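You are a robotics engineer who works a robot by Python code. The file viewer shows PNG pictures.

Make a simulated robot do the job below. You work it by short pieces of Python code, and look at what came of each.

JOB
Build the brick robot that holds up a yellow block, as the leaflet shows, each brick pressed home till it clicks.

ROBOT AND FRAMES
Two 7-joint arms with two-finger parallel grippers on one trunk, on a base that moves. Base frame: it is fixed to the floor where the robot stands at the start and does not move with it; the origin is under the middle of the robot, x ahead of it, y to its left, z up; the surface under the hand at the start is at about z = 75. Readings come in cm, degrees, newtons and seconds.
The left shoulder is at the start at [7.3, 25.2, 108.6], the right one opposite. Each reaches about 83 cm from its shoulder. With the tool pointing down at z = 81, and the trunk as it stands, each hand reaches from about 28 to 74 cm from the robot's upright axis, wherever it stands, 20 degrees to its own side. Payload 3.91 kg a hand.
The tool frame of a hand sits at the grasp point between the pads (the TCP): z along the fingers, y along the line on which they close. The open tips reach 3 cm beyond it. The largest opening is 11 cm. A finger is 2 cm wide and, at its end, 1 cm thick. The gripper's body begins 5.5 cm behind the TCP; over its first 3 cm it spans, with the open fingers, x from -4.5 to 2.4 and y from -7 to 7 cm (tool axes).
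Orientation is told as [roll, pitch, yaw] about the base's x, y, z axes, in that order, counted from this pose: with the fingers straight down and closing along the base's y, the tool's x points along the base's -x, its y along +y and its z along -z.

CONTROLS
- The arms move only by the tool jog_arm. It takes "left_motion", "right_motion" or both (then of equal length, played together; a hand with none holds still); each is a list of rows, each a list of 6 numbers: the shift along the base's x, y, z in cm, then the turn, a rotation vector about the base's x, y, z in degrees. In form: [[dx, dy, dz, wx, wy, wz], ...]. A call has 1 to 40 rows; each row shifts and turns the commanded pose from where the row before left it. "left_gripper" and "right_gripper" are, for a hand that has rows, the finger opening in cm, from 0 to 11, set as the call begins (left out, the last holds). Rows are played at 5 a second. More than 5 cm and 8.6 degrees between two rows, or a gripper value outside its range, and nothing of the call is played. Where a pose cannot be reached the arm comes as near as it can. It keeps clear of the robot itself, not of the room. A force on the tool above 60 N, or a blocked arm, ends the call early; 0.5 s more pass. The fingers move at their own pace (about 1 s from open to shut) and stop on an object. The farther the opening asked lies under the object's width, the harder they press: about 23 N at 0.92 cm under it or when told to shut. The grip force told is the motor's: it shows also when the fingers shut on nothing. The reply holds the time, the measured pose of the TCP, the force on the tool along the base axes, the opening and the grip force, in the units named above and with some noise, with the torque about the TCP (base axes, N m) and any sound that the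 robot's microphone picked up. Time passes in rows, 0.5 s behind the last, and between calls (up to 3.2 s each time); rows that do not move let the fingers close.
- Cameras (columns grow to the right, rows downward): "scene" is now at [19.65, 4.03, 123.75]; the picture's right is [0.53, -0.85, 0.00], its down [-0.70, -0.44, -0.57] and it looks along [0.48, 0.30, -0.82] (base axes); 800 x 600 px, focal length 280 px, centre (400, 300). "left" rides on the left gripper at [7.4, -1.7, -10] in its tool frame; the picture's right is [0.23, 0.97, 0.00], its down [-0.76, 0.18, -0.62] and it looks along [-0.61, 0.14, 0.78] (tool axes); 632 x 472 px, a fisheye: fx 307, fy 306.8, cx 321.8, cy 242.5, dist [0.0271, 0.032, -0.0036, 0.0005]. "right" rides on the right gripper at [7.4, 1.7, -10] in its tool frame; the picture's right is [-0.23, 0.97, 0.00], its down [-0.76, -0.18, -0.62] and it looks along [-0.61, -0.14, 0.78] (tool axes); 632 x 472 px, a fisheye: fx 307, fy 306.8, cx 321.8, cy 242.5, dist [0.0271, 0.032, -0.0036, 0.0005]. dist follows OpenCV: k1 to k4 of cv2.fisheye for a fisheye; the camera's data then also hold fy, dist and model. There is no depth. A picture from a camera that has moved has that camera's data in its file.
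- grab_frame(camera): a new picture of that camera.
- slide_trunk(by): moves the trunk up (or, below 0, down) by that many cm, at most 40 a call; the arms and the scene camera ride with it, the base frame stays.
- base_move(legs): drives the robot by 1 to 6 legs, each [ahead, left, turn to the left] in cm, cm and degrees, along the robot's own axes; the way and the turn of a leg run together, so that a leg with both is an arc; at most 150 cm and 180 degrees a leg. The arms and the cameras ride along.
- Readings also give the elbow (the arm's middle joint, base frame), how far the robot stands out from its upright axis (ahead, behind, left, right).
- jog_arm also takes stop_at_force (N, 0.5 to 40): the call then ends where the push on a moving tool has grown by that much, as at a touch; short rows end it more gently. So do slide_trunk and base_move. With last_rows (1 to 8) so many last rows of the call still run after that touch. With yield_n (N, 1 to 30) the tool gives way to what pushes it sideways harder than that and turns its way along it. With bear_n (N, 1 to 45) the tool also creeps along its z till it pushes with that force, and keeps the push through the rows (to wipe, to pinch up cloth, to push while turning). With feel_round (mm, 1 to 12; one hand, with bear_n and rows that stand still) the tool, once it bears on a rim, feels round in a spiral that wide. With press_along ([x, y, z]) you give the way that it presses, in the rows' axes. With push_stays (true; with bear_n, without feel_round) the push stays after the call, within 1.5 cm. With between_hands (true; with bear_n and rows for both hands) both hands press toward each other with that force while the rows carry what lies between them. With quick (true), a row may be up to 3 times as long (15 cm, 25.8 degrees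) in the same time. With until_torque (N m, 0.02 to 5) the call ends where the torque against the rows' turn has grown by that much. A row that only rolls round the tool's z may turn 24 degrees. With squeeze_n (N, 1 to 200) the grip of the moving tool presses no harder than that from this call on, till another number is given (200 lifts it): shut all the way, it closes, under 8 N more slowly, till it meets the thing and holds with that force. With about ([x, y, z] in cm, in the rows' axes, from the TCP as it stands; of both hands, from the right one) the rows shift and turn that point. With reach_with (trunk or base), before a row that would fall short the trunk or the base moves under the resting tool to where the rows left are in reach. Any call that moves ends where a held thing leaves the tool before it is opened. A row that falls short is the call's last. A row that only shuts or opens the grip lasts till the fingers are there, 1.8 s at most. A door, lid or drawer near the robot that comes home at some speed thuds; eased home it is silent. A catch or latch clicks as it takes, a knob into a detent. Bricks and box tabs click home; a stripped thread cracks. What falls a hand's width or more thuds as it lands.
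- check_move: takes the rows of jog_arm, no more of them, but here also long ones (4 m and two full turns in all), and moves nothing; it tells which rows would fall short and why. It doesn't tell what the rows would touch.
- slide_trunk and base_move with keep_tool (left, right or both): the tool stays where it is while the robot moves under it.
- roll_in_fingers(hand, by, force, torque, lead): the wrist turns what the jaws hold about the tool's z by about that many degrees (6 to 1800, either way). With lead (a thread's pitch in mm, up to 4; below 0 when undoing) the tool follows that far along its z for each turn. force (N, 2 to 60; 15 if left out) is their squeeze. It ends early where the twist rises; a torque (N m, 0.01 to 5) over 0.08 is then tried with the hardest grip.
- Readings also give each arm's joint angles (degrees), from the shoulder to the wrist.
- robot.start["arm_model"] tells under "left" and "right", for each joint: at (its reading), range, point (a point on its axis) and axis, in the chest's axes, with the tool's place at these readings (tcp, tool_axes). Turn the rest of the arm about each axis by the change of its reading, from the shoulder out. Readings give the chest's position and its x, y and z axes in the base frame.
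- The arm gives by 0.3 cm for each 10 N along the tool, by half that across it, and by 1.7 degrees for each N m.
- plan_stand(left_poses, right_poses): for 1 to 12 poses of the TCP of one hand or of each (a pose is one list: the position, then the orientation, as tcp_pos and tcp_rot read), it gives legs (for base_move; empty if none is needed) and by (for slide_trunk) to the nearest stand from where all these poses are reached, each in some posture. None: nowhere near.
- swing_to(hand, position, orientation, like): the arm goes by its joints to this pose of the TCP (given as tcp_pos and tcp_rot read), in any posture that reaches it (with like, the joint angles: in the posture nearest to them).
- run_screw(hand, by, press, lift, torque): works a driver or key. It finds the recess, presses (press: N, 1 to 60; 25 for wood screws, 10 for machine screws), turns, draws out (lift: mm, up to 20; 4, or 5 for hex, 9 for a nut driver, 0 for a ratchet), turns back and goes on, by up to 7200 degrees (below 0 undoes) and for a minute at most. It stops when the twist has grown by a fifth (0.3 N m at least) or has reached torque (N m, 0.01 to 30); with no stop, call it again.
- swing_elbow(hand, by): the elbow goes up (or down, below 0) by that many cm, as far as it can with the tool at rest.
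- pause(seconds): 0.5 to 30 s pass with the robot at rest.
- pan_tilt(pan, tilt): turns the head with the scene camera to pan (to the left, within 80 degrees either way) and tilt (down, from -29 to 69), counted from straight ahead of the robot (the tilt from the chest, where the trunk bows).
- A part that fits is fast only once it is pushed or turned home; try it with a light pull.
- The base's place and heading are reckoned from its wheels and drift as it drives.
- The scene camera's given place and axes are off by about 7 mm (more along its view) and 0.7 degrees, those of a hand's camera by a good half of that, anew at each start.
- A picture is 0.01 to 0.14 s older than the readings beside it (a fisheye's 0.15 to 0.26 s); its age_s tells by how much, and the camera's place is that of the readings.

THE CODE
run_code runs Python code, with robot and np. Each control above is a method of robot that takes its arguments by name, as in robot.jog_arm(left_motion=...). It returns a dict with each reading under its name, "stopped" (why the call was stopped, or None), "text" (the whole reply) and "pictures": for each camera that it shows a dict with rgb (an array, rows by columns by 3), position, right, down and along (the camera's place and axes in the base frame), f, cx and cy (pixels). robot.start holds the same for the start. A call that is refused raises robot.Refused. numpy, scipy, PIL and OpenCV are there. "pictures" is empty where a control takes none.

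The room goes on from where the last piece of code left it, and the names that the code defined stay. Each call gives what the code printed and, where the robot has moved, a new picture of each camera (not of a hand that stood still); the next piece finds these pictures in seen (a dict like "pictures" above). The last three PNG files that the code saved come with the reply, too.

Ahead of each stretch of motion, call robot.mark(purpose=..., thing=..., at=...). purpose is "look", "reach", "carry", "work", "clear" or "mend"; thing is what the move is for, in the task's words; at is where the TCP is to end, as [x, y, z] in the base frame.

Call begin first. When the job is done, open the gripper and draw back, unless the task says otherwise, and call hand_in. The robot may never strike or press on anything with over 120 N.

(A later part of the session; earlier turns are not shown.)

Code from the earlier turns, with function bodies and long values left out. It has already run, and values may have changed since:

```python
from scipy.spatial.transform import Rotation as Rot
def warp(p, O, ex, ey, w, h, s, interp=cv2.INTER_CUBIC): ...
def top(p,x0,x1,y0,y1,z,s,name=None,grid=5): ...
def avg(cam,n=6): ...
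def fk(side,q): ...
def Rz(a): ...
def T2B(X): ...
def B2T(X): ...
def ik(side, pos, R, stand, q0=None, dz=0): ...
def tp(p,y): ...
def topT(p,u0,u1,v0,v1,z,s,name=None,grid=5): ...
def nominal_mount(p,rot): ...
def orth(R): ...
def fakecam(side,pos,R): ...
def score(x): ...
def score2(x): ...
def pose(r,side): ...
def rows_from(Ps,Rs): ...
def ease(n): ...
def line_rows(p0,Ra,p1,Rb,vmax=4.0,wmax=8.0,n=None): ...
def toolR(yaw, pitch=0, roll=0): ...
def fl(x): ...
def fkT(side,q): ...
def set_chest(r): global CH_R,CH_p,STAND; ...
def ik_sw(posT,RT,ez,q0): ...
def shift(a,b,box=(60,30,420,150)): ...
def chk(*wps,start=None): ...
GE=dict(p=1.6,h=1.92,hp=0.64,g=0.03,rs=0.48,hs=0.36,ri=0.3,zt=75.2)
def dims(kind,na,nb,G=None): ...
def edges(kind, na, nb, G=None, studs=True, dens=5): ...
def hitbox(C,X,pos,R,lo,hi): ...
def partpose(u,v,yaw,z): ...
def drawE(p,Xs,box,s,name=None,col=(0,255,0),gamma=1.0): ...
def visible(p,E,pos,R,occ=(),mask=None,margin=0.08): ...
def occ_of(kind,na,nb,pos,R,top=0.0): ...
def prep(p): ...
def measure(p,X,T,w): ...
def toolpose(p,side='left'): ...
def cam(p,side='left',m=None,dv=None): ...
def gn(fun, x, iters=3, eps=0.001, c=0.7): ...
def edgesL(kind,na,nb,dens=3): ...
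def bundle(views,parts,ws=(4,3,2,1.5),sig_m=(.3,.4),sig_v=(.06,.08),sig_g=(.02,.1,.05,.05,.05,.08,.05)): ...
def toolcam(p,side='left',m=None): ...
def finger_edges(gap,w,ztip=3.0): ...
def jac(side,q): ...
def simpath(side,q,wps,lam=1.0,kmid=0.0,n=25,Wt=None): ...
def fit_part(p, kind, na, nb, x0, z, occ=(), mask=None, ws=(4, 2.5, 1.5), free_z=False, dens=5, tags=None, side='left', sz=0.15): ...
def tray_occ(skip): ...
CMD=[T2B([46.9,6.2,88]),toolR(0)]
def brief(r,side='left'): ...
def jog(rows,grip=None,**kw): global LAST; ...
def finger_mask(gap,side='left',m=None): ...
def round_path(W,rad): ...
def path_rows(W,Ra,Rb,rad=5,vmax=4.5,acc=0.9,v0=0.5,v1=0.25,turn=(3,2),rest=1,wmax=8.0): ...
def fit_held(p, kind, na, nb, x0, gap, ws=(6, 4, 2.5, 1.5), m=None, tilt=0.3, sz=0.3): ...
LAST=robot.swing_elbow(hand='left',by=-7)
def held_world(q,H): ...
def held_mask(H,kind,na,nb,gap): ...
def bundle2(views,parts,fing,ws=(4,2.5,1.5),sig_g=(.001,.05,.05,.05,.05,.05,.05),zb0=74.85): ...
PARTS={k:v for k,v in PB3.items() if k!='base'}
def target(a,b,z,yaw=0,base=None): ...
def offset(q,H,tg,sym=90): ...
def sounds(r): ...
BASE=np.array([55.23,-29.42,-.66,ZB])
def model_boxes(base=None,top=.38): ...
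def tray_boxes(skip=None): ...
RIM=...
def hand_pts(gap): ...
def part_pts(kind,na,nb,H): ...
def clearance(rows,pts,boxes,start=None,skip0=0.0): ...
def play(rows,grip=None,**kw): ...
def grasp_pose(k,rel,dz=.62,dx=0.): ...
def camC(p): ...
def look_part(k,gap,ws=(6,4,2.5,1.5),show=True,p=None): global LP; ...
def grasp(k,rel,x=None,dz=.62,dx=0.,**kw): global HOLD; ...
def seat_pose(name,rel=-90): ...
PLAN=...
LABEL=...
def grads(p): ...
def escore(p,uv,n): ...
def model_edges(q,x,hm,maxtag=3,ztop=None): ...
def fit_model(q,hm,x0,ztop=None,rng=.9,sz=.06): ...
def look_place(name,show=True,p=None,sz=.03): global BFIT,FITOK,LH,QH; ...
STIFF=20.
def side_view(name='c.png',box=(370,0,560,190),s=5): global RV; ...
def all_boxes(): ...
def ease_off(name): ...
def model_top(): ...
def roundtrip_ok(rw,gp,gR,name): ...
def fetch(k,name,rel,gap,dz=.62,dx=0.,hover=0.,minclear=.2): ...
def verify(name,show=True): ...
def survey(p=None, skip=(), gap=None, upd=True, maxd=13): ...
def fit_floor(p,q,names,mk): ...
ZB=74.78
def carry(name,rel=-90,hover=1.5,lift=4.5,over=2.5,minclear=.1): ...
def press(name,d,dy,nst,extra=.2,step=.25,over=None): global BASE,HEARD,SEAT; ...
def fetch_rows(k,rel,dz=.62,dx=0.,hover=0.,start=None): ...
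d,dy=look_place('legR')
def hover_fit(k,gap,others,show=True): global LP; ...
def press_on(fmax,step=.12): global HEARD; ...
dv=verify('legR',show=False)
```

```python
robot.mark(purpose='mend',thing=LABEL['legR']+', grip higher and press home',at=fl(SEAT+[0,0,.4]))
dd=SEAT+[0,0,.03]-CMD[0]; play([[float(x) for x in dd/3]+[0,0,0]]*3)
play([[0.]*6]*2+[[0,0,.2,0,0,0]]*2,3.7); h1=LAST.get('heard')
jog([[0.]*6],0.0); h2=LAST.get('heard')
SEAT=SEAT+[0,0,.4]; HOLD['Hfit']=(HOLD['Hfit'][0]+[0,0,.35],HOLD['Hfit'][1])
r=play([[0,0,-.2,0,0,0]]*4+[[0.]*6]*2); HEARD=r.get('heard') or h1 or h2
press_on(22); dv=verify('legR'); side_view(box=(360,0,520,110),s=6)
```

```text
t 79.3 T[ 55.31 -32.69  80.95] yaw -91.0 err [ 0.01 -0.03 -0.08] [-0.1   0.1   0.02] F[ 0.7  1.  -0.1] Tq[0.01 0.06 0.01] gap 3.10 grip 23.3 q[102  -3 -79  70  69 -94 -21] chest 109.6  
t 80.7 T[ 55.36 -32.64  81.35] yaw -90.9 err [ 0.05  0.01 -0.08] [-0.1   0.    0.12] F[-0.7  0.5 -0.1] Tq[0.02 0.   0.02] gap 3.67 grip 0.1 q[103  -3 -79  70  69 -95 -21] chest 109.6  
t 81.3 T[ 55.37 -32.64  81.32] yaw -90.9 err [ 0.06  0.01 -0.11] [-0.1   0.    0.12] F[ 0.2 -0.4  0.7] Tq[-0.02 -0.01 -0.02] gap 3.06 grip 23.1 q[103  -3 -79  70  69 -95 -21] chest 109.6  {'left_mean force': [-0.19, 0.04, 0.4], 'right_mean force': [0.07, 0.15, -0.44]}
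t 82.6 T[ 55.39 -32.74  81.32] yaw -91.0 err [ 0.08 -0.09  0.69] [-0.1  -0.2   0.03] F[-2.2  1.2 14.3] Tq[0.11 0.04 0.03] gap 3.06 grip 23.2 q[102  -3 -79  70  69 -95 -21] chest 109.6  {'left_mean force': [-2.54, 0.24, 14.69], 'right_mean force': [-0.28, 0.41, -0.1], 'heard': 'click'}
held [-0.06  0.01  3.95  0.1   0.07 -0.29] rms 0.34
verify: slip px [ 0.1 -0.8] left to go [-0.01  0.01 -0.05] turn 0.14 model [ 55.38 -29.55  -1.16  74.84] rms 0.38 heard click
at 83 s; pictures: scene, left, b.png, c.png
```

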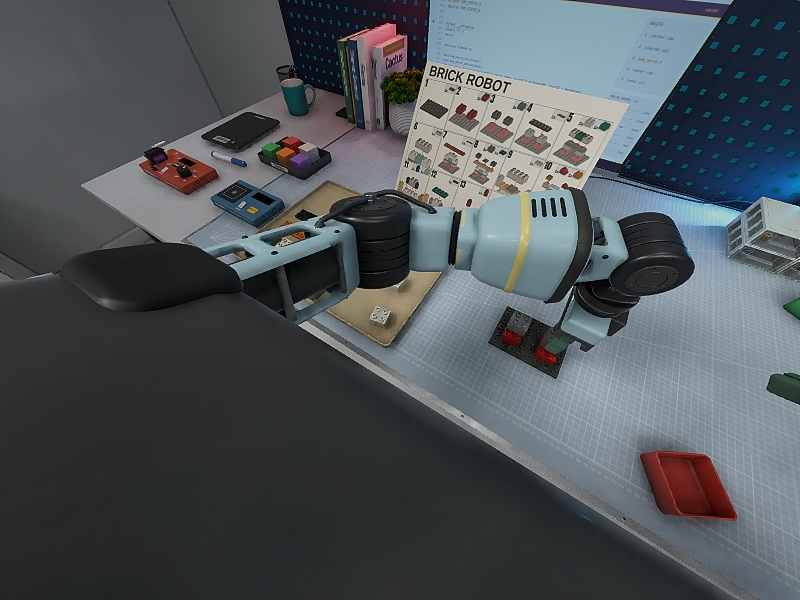

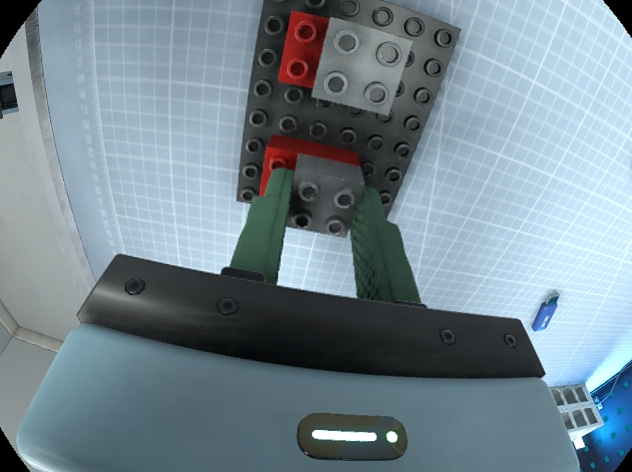

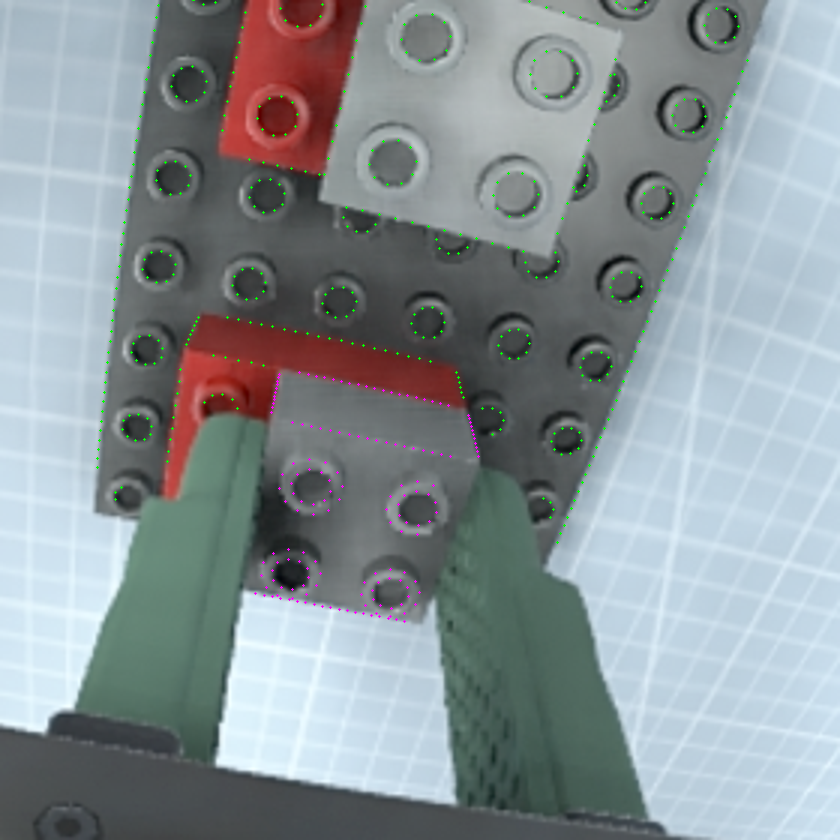

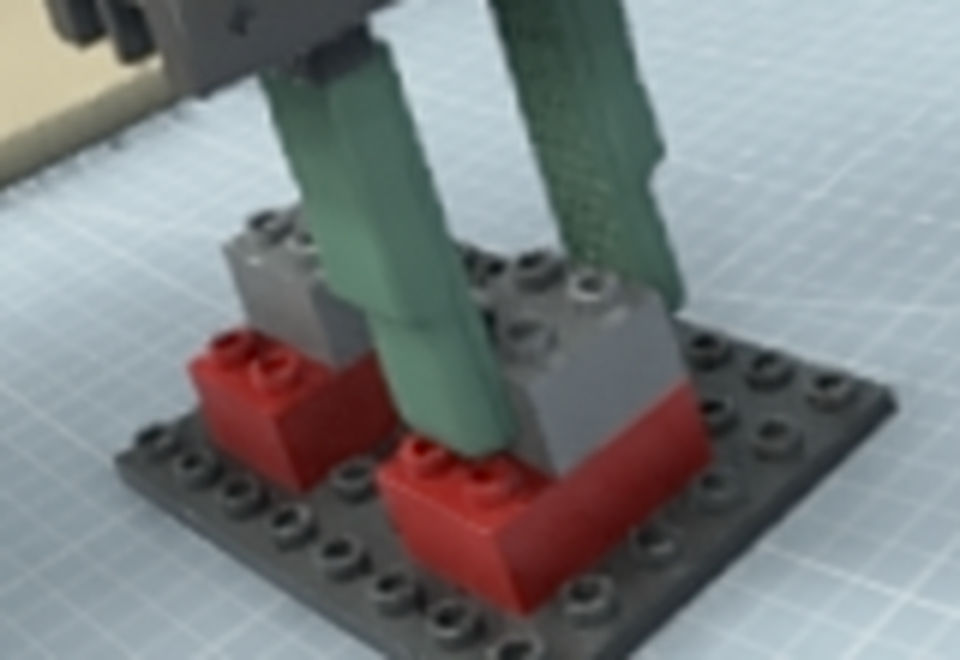

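```python
ease_off('legR'); fetch('blk6','hips',-90,4.1,dz=.2,hover=2.9); xf,nm=hover_fit('blk6',4.1,['org','w4b','teal','blk2'])
```

```text
t 83.4 T[ 55.37 -32.51  81.45] yaw -91.1 err [0.07 0.15 0.02] [-0.1  -0.1  -0.07] F[ 0.4 -1.1  0.5] Tq[ 0.03 -0.07  0.  ] gap 3.06 grip 23.4 q[102  -3 -79  70  69 -95 -21] chest 109.7  
25 clear [('legR', 0.44), ('footR', 1.44), ('blk6', 2.16), ('org', 2.21)] every row is in reach
t 88.7 T[58.73 28.11 81.32] yaw -91.1 err [0.1  0.1  0.06] [-0.1  -0.1  -0.01] F[-0.9 -0.5  0.1] Tq[0.02 0.02 0.02] gap 4.07 grip 0.1 q[ 98  61 -68  68  79 -87 -87] chest 109.7  {'left_mean force': [0.32, -0.08, -0.04], 'right_mean force': [-0.06, -0.26, 0.04]}
floor 75.166 +- 0.017 rms 0.31 {'blk6': [-0.14, 0.08, -0.1], 'org': [-0.2, 0.01, 0.07], 'w4b': [-0.14, 0.01, 0.08], 'teal': [-0.16, -0.0, 0.3], 'blk2': [-0.12, 0.02, -0.81]}
at 89 s; pictures: scene, left, a.png
```

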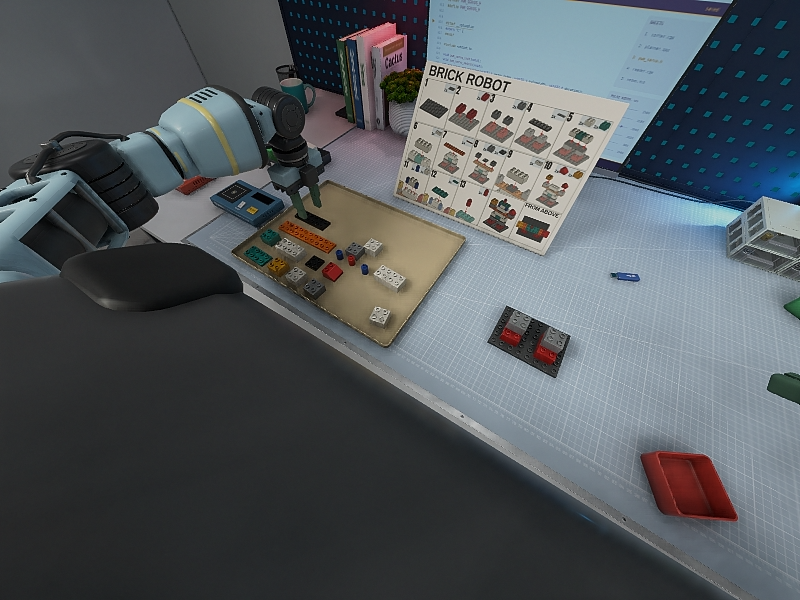

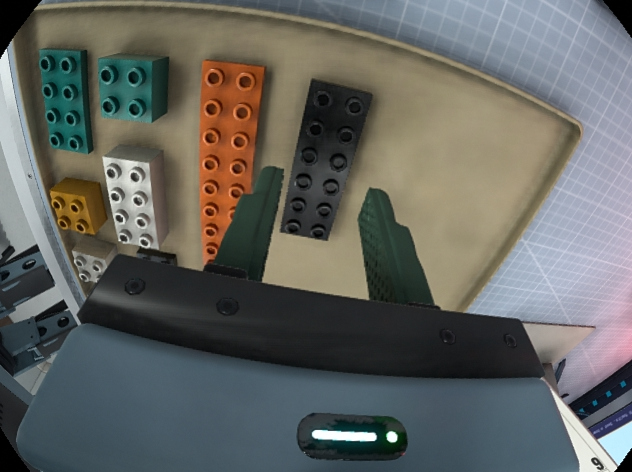

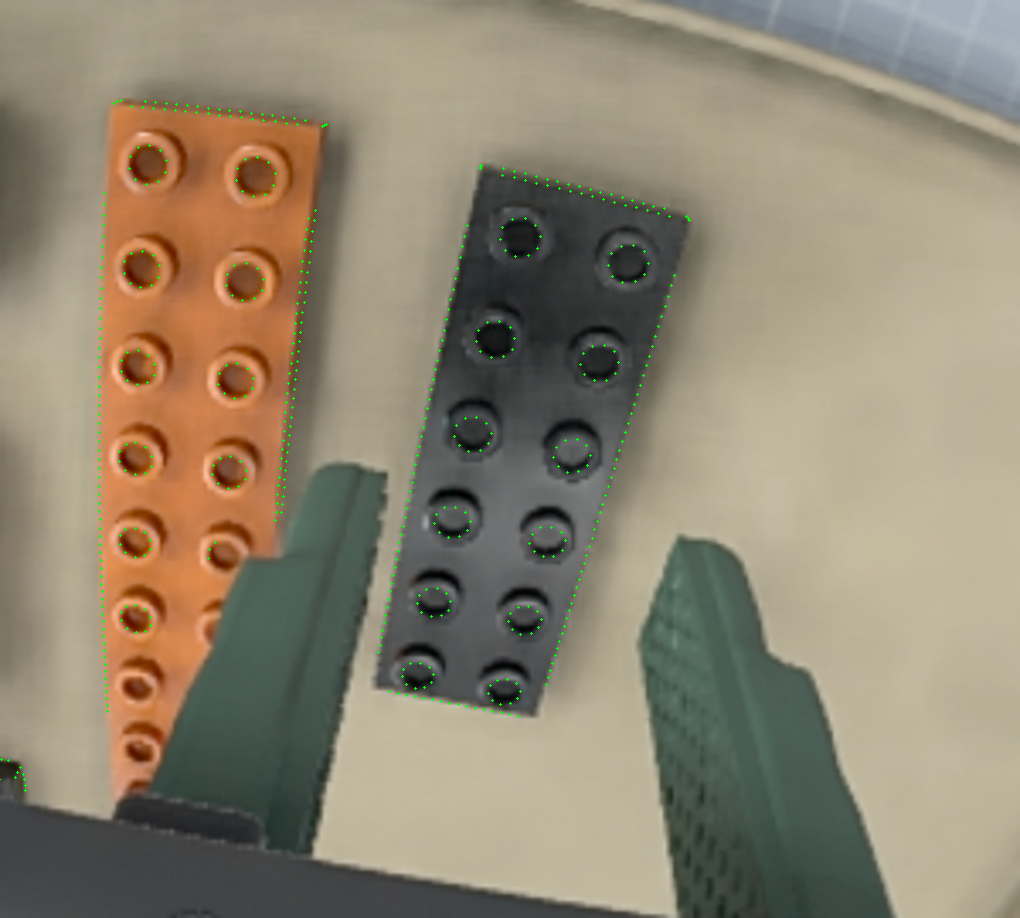

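```python
def grasp_plate(k,rel,xf,nm,dz=.17,dx=0.):
    for i,o in enumerate(nm): PARTS[o][3:6]=list(xf[1+3*i:4+3*i])
    dzc=dz+xf[0]-GE['zt']; gp,gR=grasp_pose(k,rel,dzc,dx)
    rw=path_rows([CMD[0],gp+[0,0,2.1],gp],CMD[1],gR,rad=[(.6,.6)],vmax=1.0,v0=.5,v1=.12,acc=.3,turn=(0,1),rest=2)
    print('clear',clearance(rw,hand_pts(LAST['left_finger_gap']),{**tray_boxes(),**RIM})); r=play(rw); fz=r['left_mean force'][2]
    if fz>1.0:
        up=fz/STIFF+.04; print('touching, up',up); play([[0,0,up,0,0,0]]); dzc+=up; dz+=up
    grasp(k,rel,dz=dzc,dx=dx); HOLD['H']=(np.array([-dx,0,3+dz]),HOLD['H'][1])
grasp_plate('blk6',-90,xf,nm); carry('hips'); d,dy=look_place('hips')
```

```text
clear [('blk6', 0.46), ('org', 0.71), ('teal', 5.58), ('w4b', 5.82)]
t 90.4 T[58.64 28.15 78.33] yaw -91.1 err [ 0.15  0.06 -0.01] [0.   0.   0.09] F[-0.2  1.1  1.3] Tq[ 0.    0.09 -0.06] gap 4.06 grip 0.2 q[ 95  60 -68  66  79 -84 -87] chest 109.7  {'left_mean force': [-0.79, 0.73, 1.66], 'right_mean force': [0.25, 0.1, 0.21]}
touching, up 0.123
t 90.9 T[58.62 28.08 78.33] yaw -91.1 err [ 0.13 -0.   -0.13] [0.   0.   0.09] F[-0.6  0.1  1.1] Tq[ 0.04 -0.01  0.  ] gap 4.04 grip 0.3 q[ 95  60 -68  66  79 -84 -87] chest 109.7  
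t 91.4 T[58.71 27.98 78.33] yaw -91.1 err [ 0.22 -0.11 -0.13] [0.   0.   0.09] F[ 0.6 -0.1  0.1] Tq[-0.04  0.01 -0.01] gap 3.12 grip 23.4 q[ 95  60 -68  66  79 -84 -87] chest 109.7  {'left_mean force': [0.11, 0.37, 0.23], 'right_mean force': [-0.17, -0.02, -0.03]}
23 clear [('legL', 1.15), ('legR', 1.15), ('org', 1.19), ('rimL', 2.6)]
t 96.1 T[ 55.36 -29.54  83.96] yaw -91.1 err [-0.03  0.02 -0.09] [ 0.    0.   -0.13] F[-0.6 -0.7  0.1] Tq[-0.    0.02  0.01] gap 3.10 grip 22.7 q[104   2 -76  77  70 -98 -20] chest 109.7  {'left_mean force': [0.18, 0.11, 0.17], 'right_mean force': [-0.02, 0.2, 0.07]}
held [ 0.03  0.03  3.27 -0.02 -0.17  0.37] rms 0.45
model [ 55.4  -29.38  -1.15  74.81] was [ 55.39 -29.56  -0.97  74.78] rms 0.35 n 421 contrast 3.1 -> shift [-0.02  0.14 -1.49] turn 0.34
at 96 s; pictures: scene, left, a.png
```

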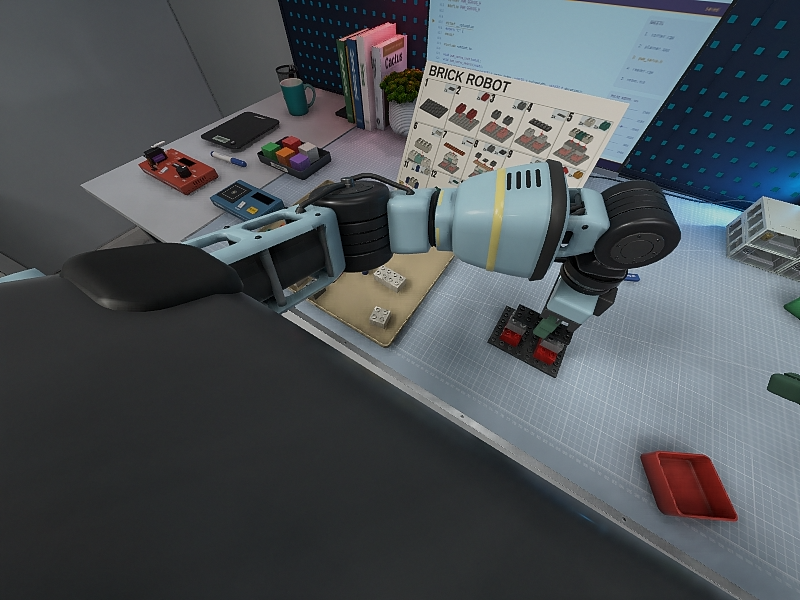

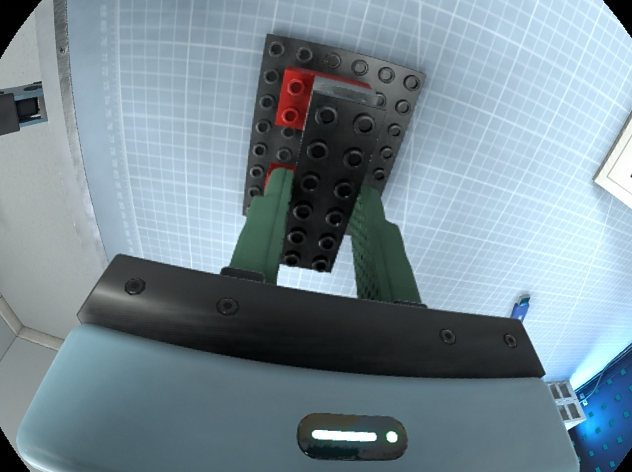

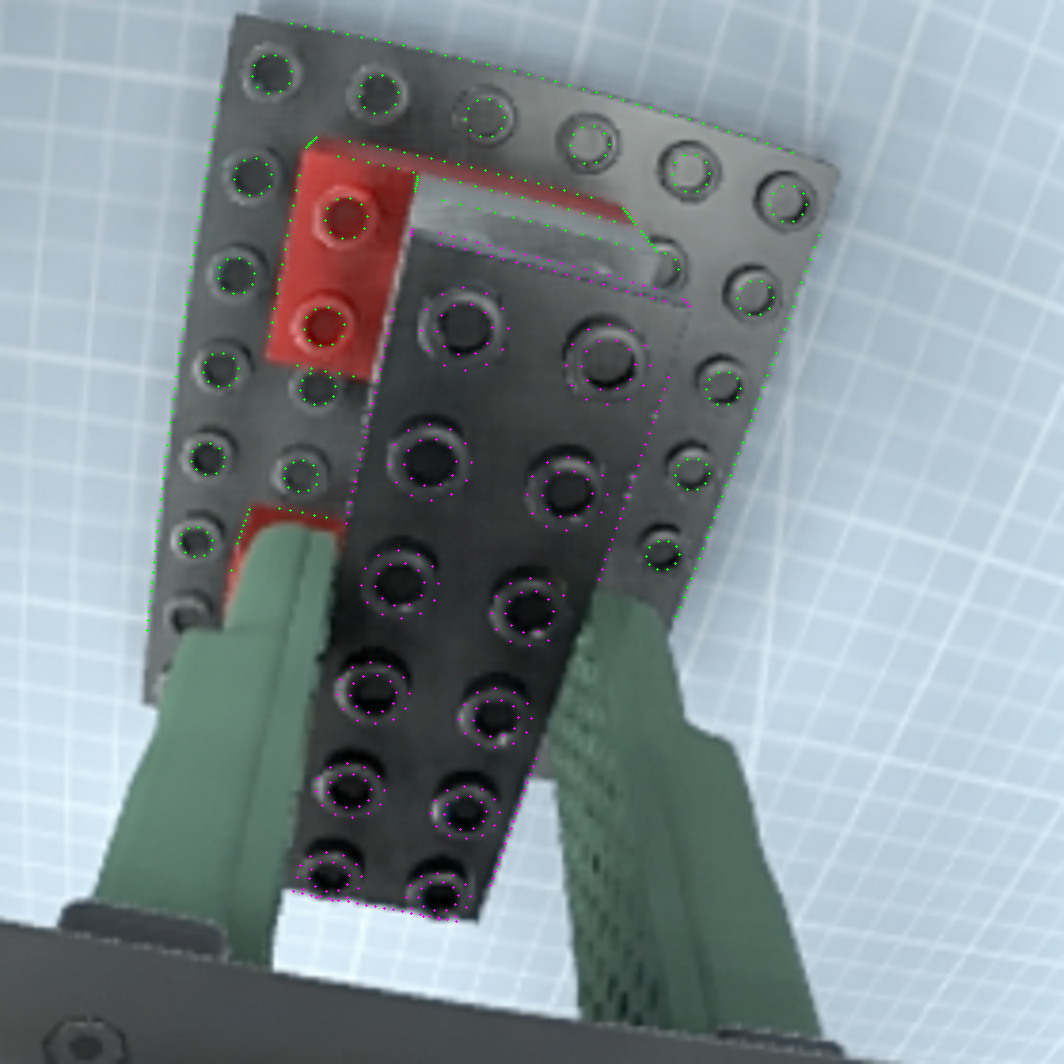

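```python
d2,dy2=look_place('hips',p=LH,sz=.3); side_view(box=(360,0,520,120),s=6)
```

```text
held [ 0.05  0.03  3.24  0.   -0.04  0.38] rms 0.45
model [ 55.4  -29.38  -1.15  74.81] was [ 55.39 -29.56  -0.97  74.78] rms 0.35 n 421 contrast 3.1 -> shift [-0.02  0.12 -1.52] turn 0.35
at 96 s; pictures: a.png, c.png
```

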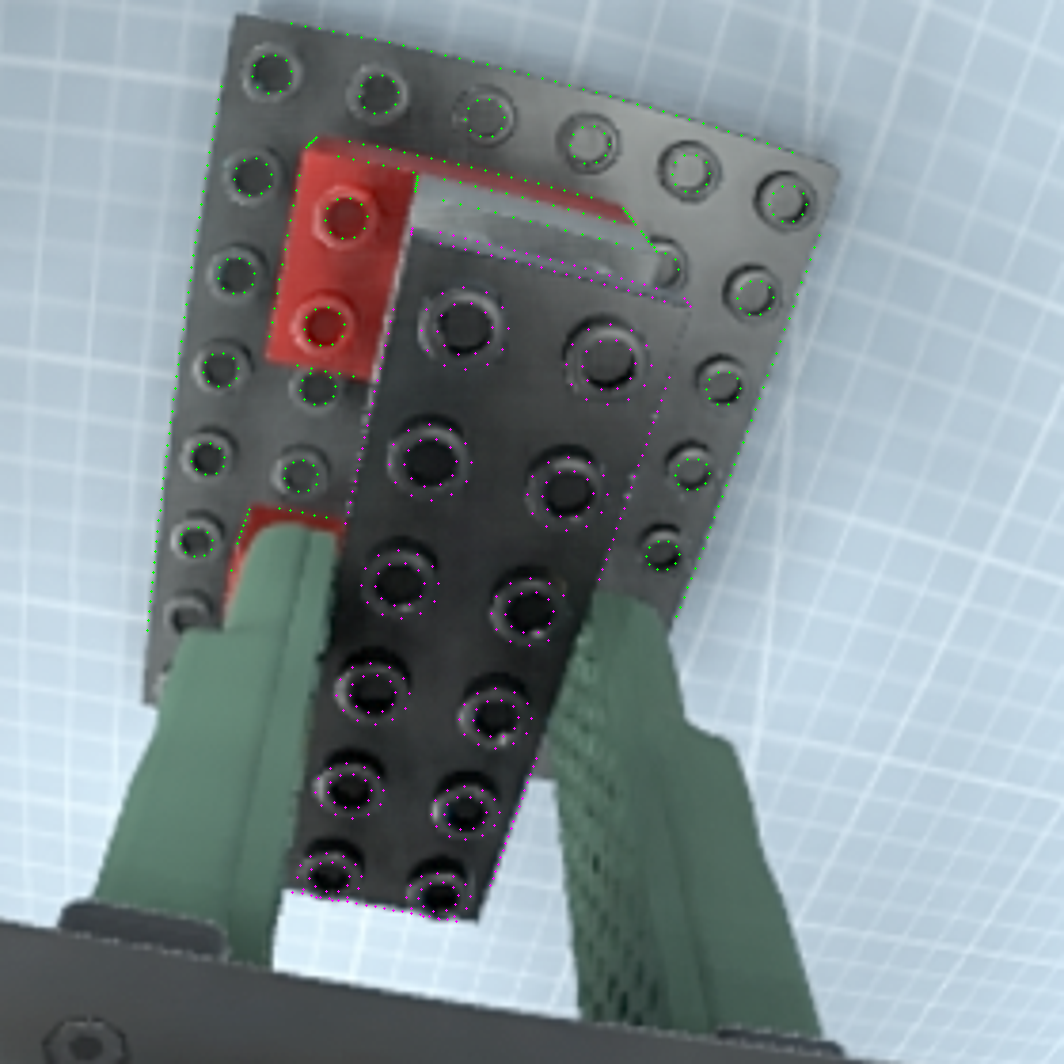

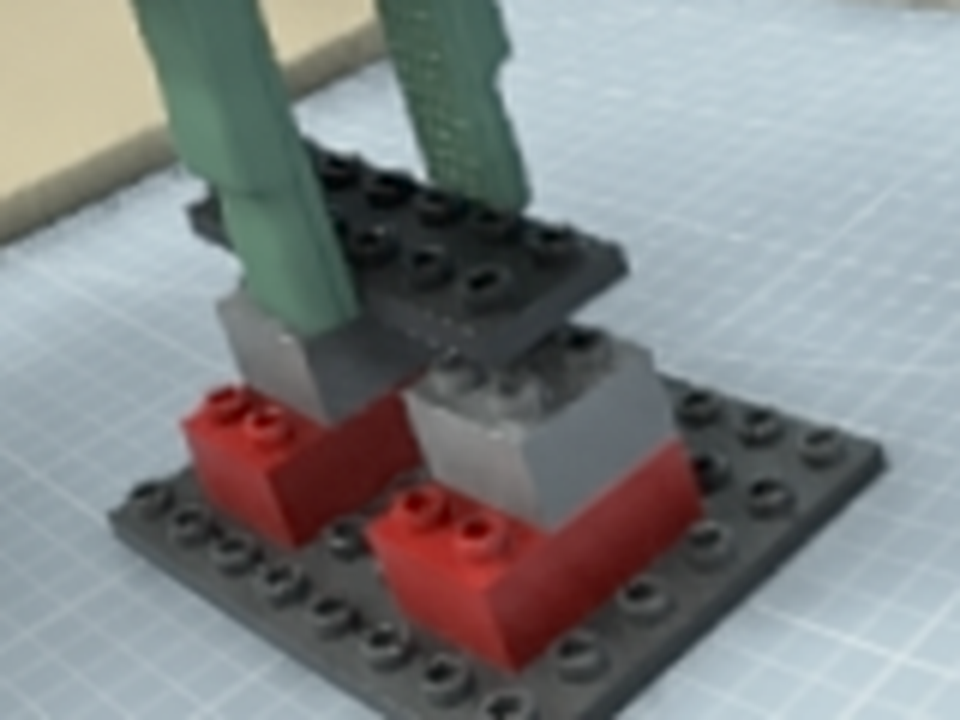

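```python
press('hips',(d+d2)/2,dy2,8); dv=verify('hips'); side_view(box=(360,0,520,120),s=6)
```

```text
t 98.8 T[ 55.37 -29.52  82.2 ] yaw -90.7 err [ 0.   -0.09  0.9 ] [-0.1  -0.2  -0.08] F[ 0.4 -0.2 17.3] Tq[0.07 0.   0.01] gap 3.10 grip 23.0 q[103   2 -78  76  70 -96 -20] chest 109.6  {'left_mean force': [-0.13, -0.13, 16.82], 'right_mean force': [0.04, 0.34, -0.09]}
held [-0.01  0.11  3.31 -0.08 -0.07 -1.13] rms 0.70
verify: slip px [1.4 0.6] left to go [-0.08  0.11  0.42] turn -0.77 model [ 55.42 -29.34  -0.6   75.17] rms 0.36 heard None
at 99 s; pictures: scene, left, b.png, c.png
```

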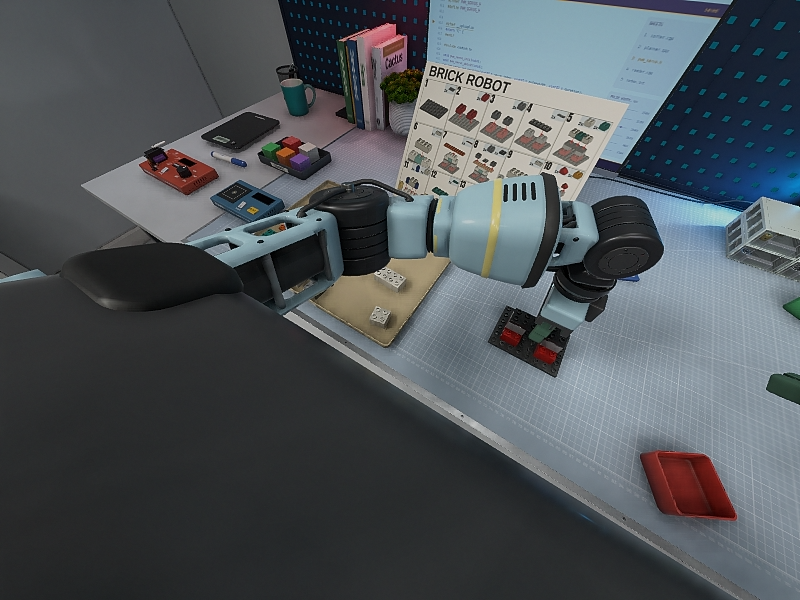

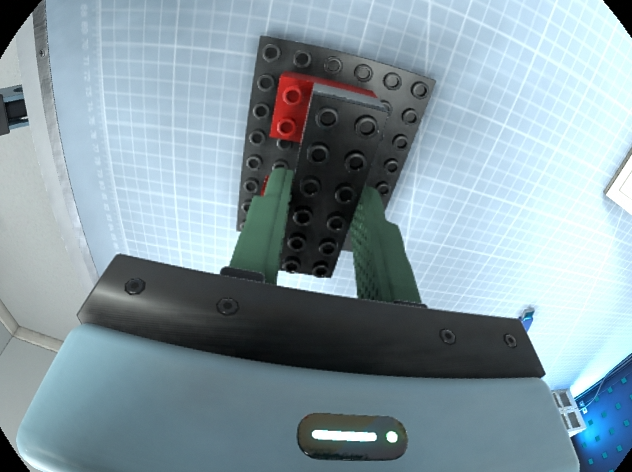

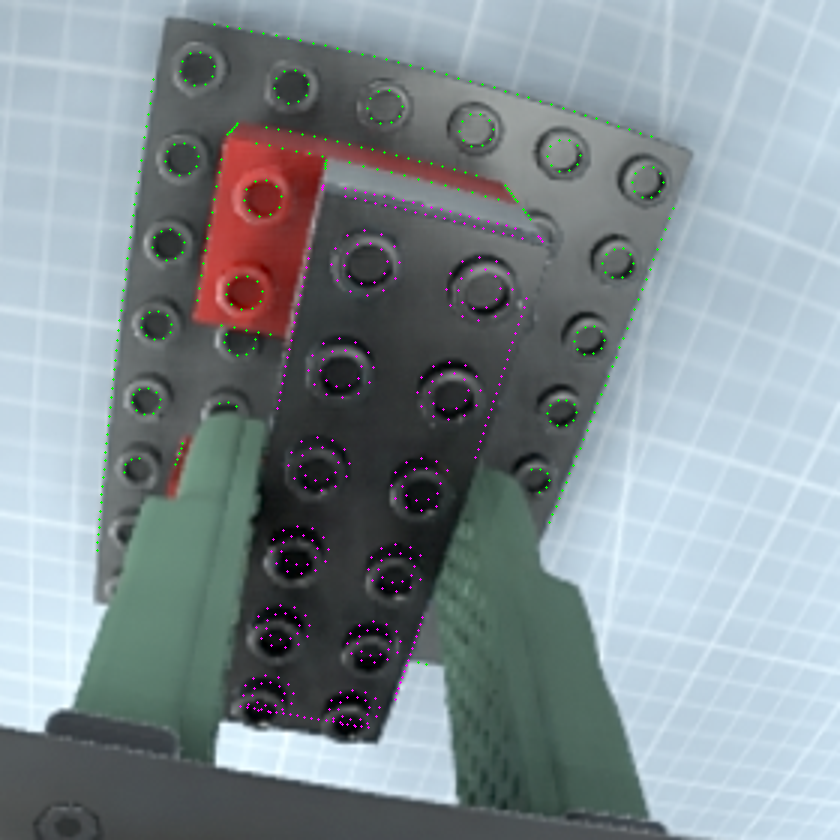

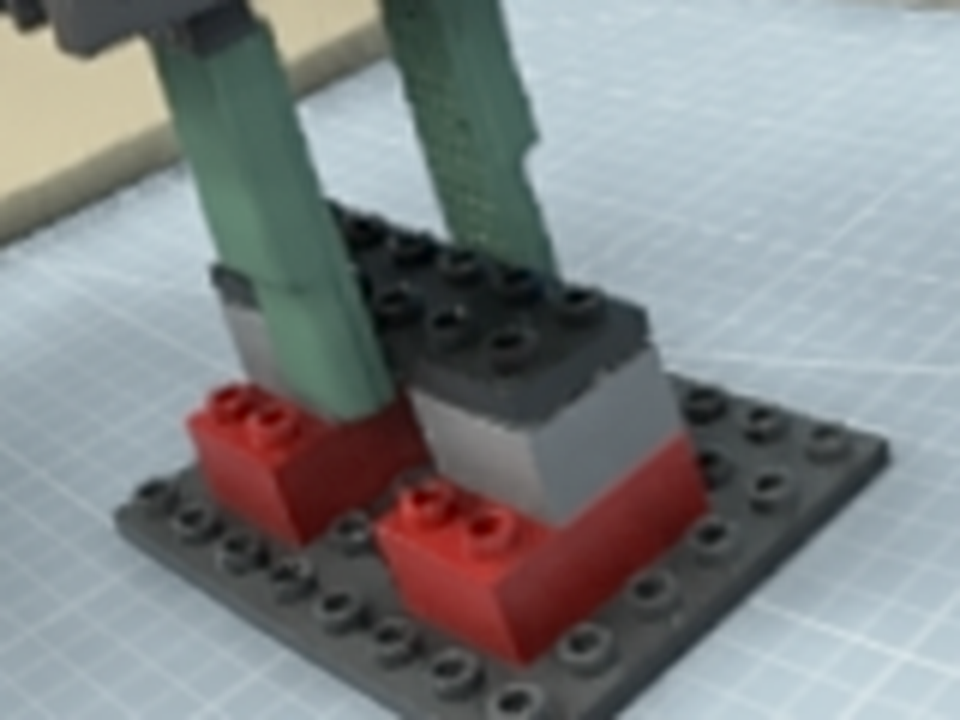

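```python
def gap_check(name,H0,tilt=3,show=True,gap=None):
    gap=gap or HOLD['gap']; p=avg('left',6); q=camC(p); kind=HOLD['kind']
    H,XH=fit_held(p,*kind,H0,gap,sz=.4,ws=(4,3,2,1.5),tilt=tilt); hm=held_mask(H,*kind,gap)
    hp,hR=held_world(q,H); x0=np.r_[BFIT[:3],hp[2]-PLAN[name][5]-.1]
    x,rms,X,con=fit_model(q,hm,x0,PLAN[name][5],rng=.45,sz=.5); tg=target(*PLAN[name][3:],base=x); tg=(tg[0]+[0,0,x[3]-ZB],tg[1])
    A,B,_=dims(*kind); C=np.array([[a,b,0] for a in (-A,A) for b in (B,-B)]); Rr_=hR@Rz(round(Rot.from_matrix(hR.T@tg[1]).as_euler('zyx',degrees=True)[0]/90)*90)
    print('corner offsets (near-left, near-right, far-left, far-right)\n',B2T((C@Rr_.T+hp)-(C@tg[1].T+tg[0])).round(2),'model rms %.2f'%rms)
    if show: drawE(q,[X,q['tp']+XH@q['tR'].T],(205,20,485,300),3.4,'b.png',gamma=.7)
    return H
Hn=gap_check('hips',(np.array([.05,.03,2.75]),HOLD['Hfit'][1]))
```

```text
held [ 0.09  0.02  2.74  1.36 -0.25  0.03] rms 0.44
corner offsets (near-left, near-right, far-left, far-right)
 [[ 0.02  0.    0.14]
 [-0.03  0.    0.21]
 [ 0.02 -0.01  0.08]
 [-0.03 -0.01  0.15]] model rms 0.36
at 99 s; pictures: b.png
```

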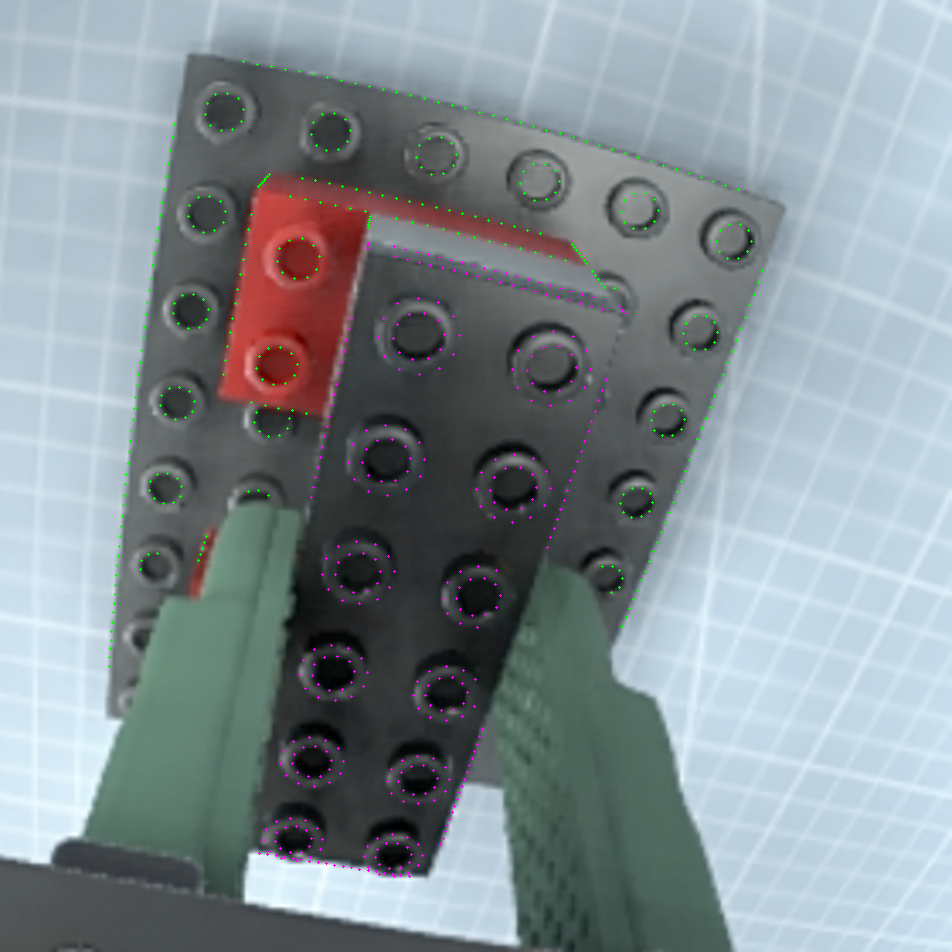

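```python
r=play([[0,0,-.2,0,0,0]]*2+[[0.]*6]*2); HEARD=r.get('heard')
Hn=gap_check('hips',(Hn[0]-[0,0,.1],HOLD['Hfit'][1]))
```

```text
t 99.7 T[ 55.4  -29.39  82.01] yaw -90.6 err [0.03 0.04 1.11] [-0.11 -0.6   0.02] F[-0.9  1.4 21.3] Tq[ 0.03 -0.03  0.01] gap 3.10 grip 23.5 q[102   2 -78  76  69 -96 -20] chest 109.6  {'left_mean force': [-0.74, 1.04, 21.01], 'right_mean force': [-0.26, 0.26, 0.19], 'heard': 'click'}
held [0.09 0.02 2.72 0.82 0.24 0.06] rms 0.42
corner offsets (near-left, near-right, far-left, far-right)
 [[ 0.03  0.    0.04]
 [-0.01  0.    0.02]
 [ 0.03 -0.01  0.02]
 [-0.01 -0.01 -0.  ]] model rms 0.29
at 100 s; pictures: scene, b.png
```

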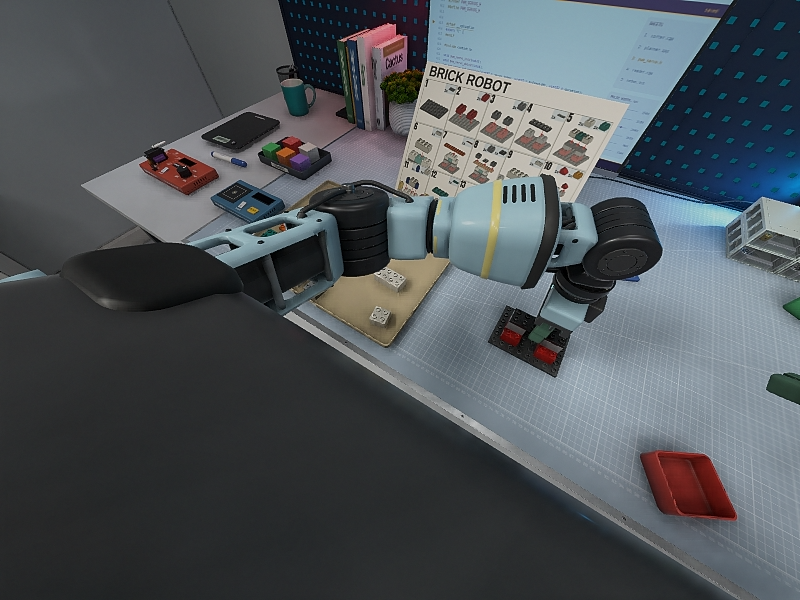

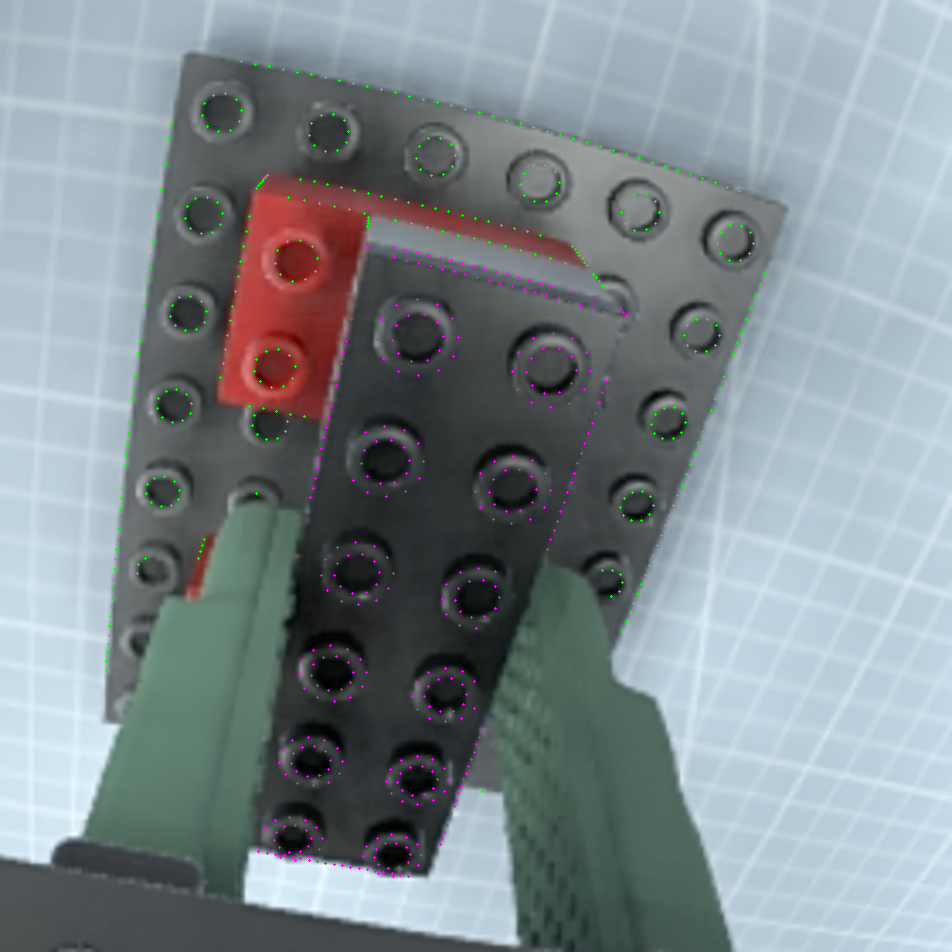

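```python
SEAT=SEAT-[0,0,.52]
ease_off('hips'); fetch('w1','torL',-90,4.2,dz=.7)
x,rms=look_part('w1',4.2,show=False)
assert np.hypot(*(x[:2]-PARTS['w1'][3:5]))<.5
grasp('w1',-90,dz=.7); carry('torL'); d,dy=look_place('torL',sz=.08)
```

```text
t 100.6 T[ 55.39 -29.44  82.  ] yaw -90.7 err [ 0.02 -0.01 -0.05] [-0.2  -0.1  -0.08] F[ 0.2 -0.4  0. ] Tq[-0.06 -0.06 -0.04] gap 3.10 grip 23.6 q[102   3 -78  77  70 -96 -20] chest 109.7  
16 clear [('hips', 0.49), ('w1', 0.52), ('legR', 0.79), ('legL', 0.82)] every row is in reach
t 104.5 T[43.73 -3.16 78.78] yaw -79.7 err [ 0.11  0.08 -0.08] [ 0.13 -0.18  0.08] F[-0.3  0.1  0.1] Tq[0.   0.01 0.01] gap 4.18 grip 0.0 q[ 92  53 -77 125  70 -91 -10] chest 109.7  
w1 seen [43.68 -3.34  9.67] map [43.62 -3.24 10.22] rms 0.46 free z [43.66 -3.28  9.6  75.27]
t 105.1 T[43.71 -3.14 78.78] yaw -79.7 err [ 0.1   0.1  -0.08] [ 0.13 -0.18  0.08] F[-0.2 -0.   0.3] Tq[ 0.    0.   -0.01] gap 3.06 grip 22.9 q[ 92  53 -77 125  70 -91 -10] chest 109.7  {'left_mean force': [-0.26, -0.07, -0.25], 'right_mean force': [-0.1, -0.08, 0.12]}
16 clear [('hips', 1.15), ('rimN', 1.45), ('legL', 1.79), ('rimR', 2.02)]
t 108.4 T[ 55.59 -25.96  85.17] yaw -91.1 err [0.12 0.22 0.07] [ 0.1  -0.2   0.05] F[-1.2  0.6  0.3] Tq[-0.03 -0.03 -0.01] gap 3.06 grip 22.7 q[106   8 -78  83  74 -97 -20] chest 109.8  {'left_mean force': [0.21, 0.12, -0.18], 'right_mean force': [0.16, 0.22, -0.04]}
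held [-0.05  0.02  3.59  0.03  0.19  0.09] rms 0.29
model [ 55.31 -29.41  -0.84  74.79] was [ 55.4  -29.38  -1.15  74.78] rms 0.38 n 462 contrast 2.8 -> shift [-0.14  0.02 -1.6 ] turn 0.38
at 108 s; pictures: scene, left, a.png
```

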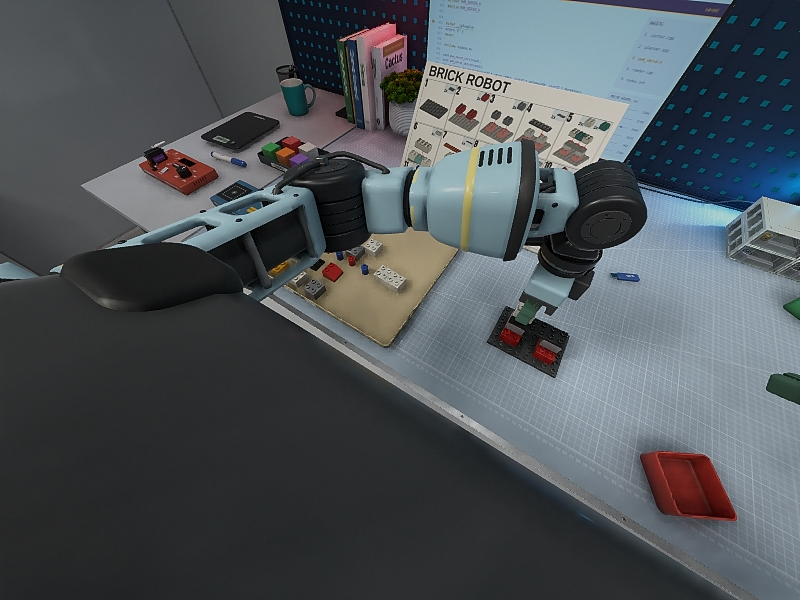

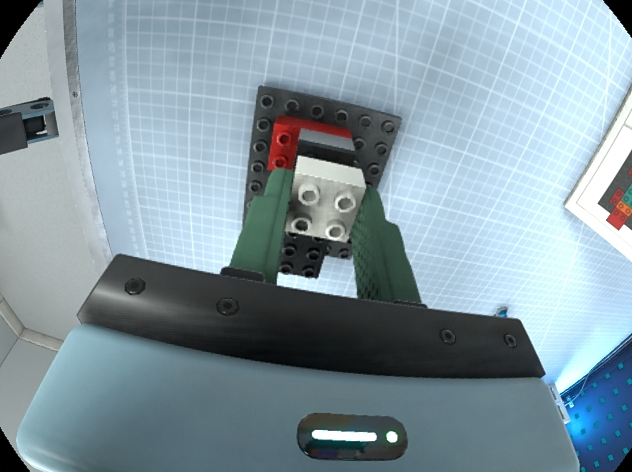

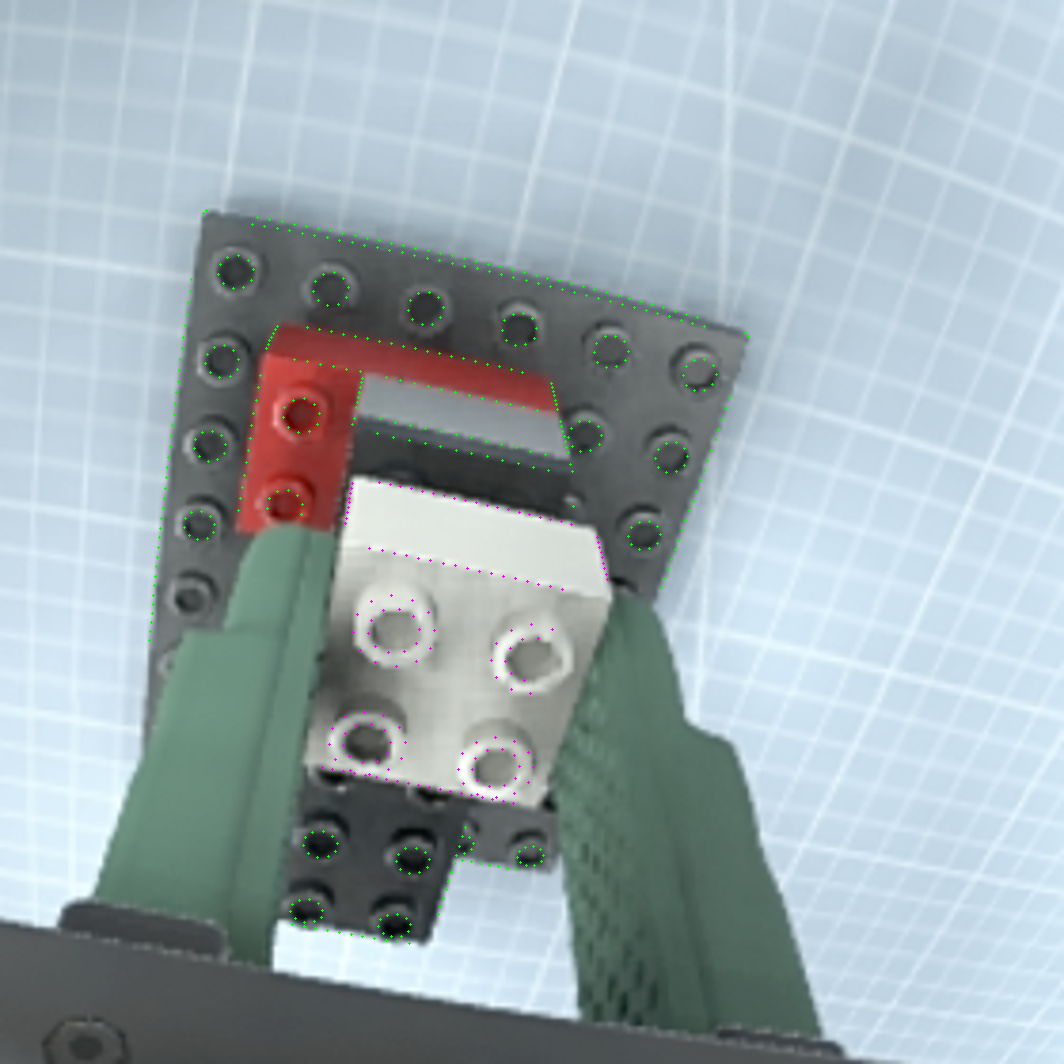

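```python
def press(name,d,dy,nst,extra=.2,step=.25,over=None,away=(0,0),first=.5):
    global SEAT,BASE,HEARD
    assert FITOK and np.hypot(*d[:2])<.8 and abs(dy)<3 and -3.6<d[2]<-.9
    SEAT=CMD[0]+d; Rs=Rz(dy)@CMD[1]; over=2.6*nst/STIFF+extra if over is None else over
    h=-d[2]; aw=T2B([away[0],away[1],0]); Ps=[CMD[0]]; Rl=[CMD[1]]
    Ps.append(CMD[0]+(np.r_[d[:2],0]+aw)*.7+[0,0,-.3*first]); Rl.append(Rz(dy*.7)@CMD[1]); Ps.append(SEAT+aw+[0,0,h-first]); Rl.append(Rs)
    n1=max(1,int(np.ceil((h-first-.65)/.42)))
    for i in range(1,n1+1): Ps.append(SEAT+(aw if i<n1 else 0)+[0,0,h-first-(h-first-.65)*i/n1]); Rl.append(Rs)
    n2=int(np.ceil((.65+over)/step))
    for i in range(1,n2+1): Ps.append(SEAT+[0,0,.65-(.65+over)*i/n2]); Rl.append(Rs)
    robot.mark(purpose='work',thing=LABEL[name]+', pressed home',at=fl(SEAT))
    r=play(rows_from(Ps,Rl)+[[0.]*6]*2); HEARD=r.get('heard'); BASE=np.r_[BFIT[:3],ZB]; return r
press('torL',d,dy,4); dv=verify('torL',show=False); side_view(box=(360,0,530,130),s=6)
if HEARD=='click' and abs(dv[2])<.2:
    ease_off('torL'); fetch('teal','torM',-90,4.1,dz=.7); x,rms=look_part('teal',4.1)
```

```text
t 110.9 T[ 55.44 -26.23  83.56] yaw -91.3 err [ 0.11 -0.07  0.78] [-0.1  -0.2  -0.52] F[ 0.4  0.2 13.9] Tq[0.11 0.13 0.01] gap 3.06 grip 23.0 q[105   8 -79  82  73 -96 -20] chest 109.7  {'left_mean force': [-0.54, -0.45, 14.07], 'right_mean force': [-0.26, 0.02, 0.45], 'heard': 'click'}
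held [-0.03  0.02  3.56  0.03  0.1  -0.06] rms 0.28
verify: slip px [-0.   0.1] left to go [-0.02 -0.01 -0.01] turn -0.15 model [ 55.28 -29.41  -1.37  74.78] rms 0.32 heard click
t 111.7 T[ 55.45 -26.07  83.49] yaw -90.8 err [ 0.12  0.08 -0.04] [ 0.1  -0.2  -0.03] F[0.5 1.2 0.3] Tq[ 0.   -0.04 -0.01] gap 3.06 grip 23.0 q[105   8 -79  82  73 -96 -20] chest 109.7  
22 clear [('torL', 0.44), ('teal', 0.47), ('tealp', 0.51), ('org', 0.64)] every row is in reach
t 116.7 T[47.88 31.59 78.73] yaw -91.2 err [ 0.06  0.08 -0.13] [ 0.    0.   -0.09] F[-0.8 -0.2 -1.3] Tq[-0.02  0.01 -0.02] gap 4.09 grip 0.1 q[ 91  80 -74  88  86 -77 -84] chest 109.7  
teal seen [47.88 31.44 -1.84] map [47.82 31.51 -1.11] rms 0.53 free z [47.9  31.35 -1.72 75.  ]
at 117 s; pictures: scene, left, c.png, a.png
```

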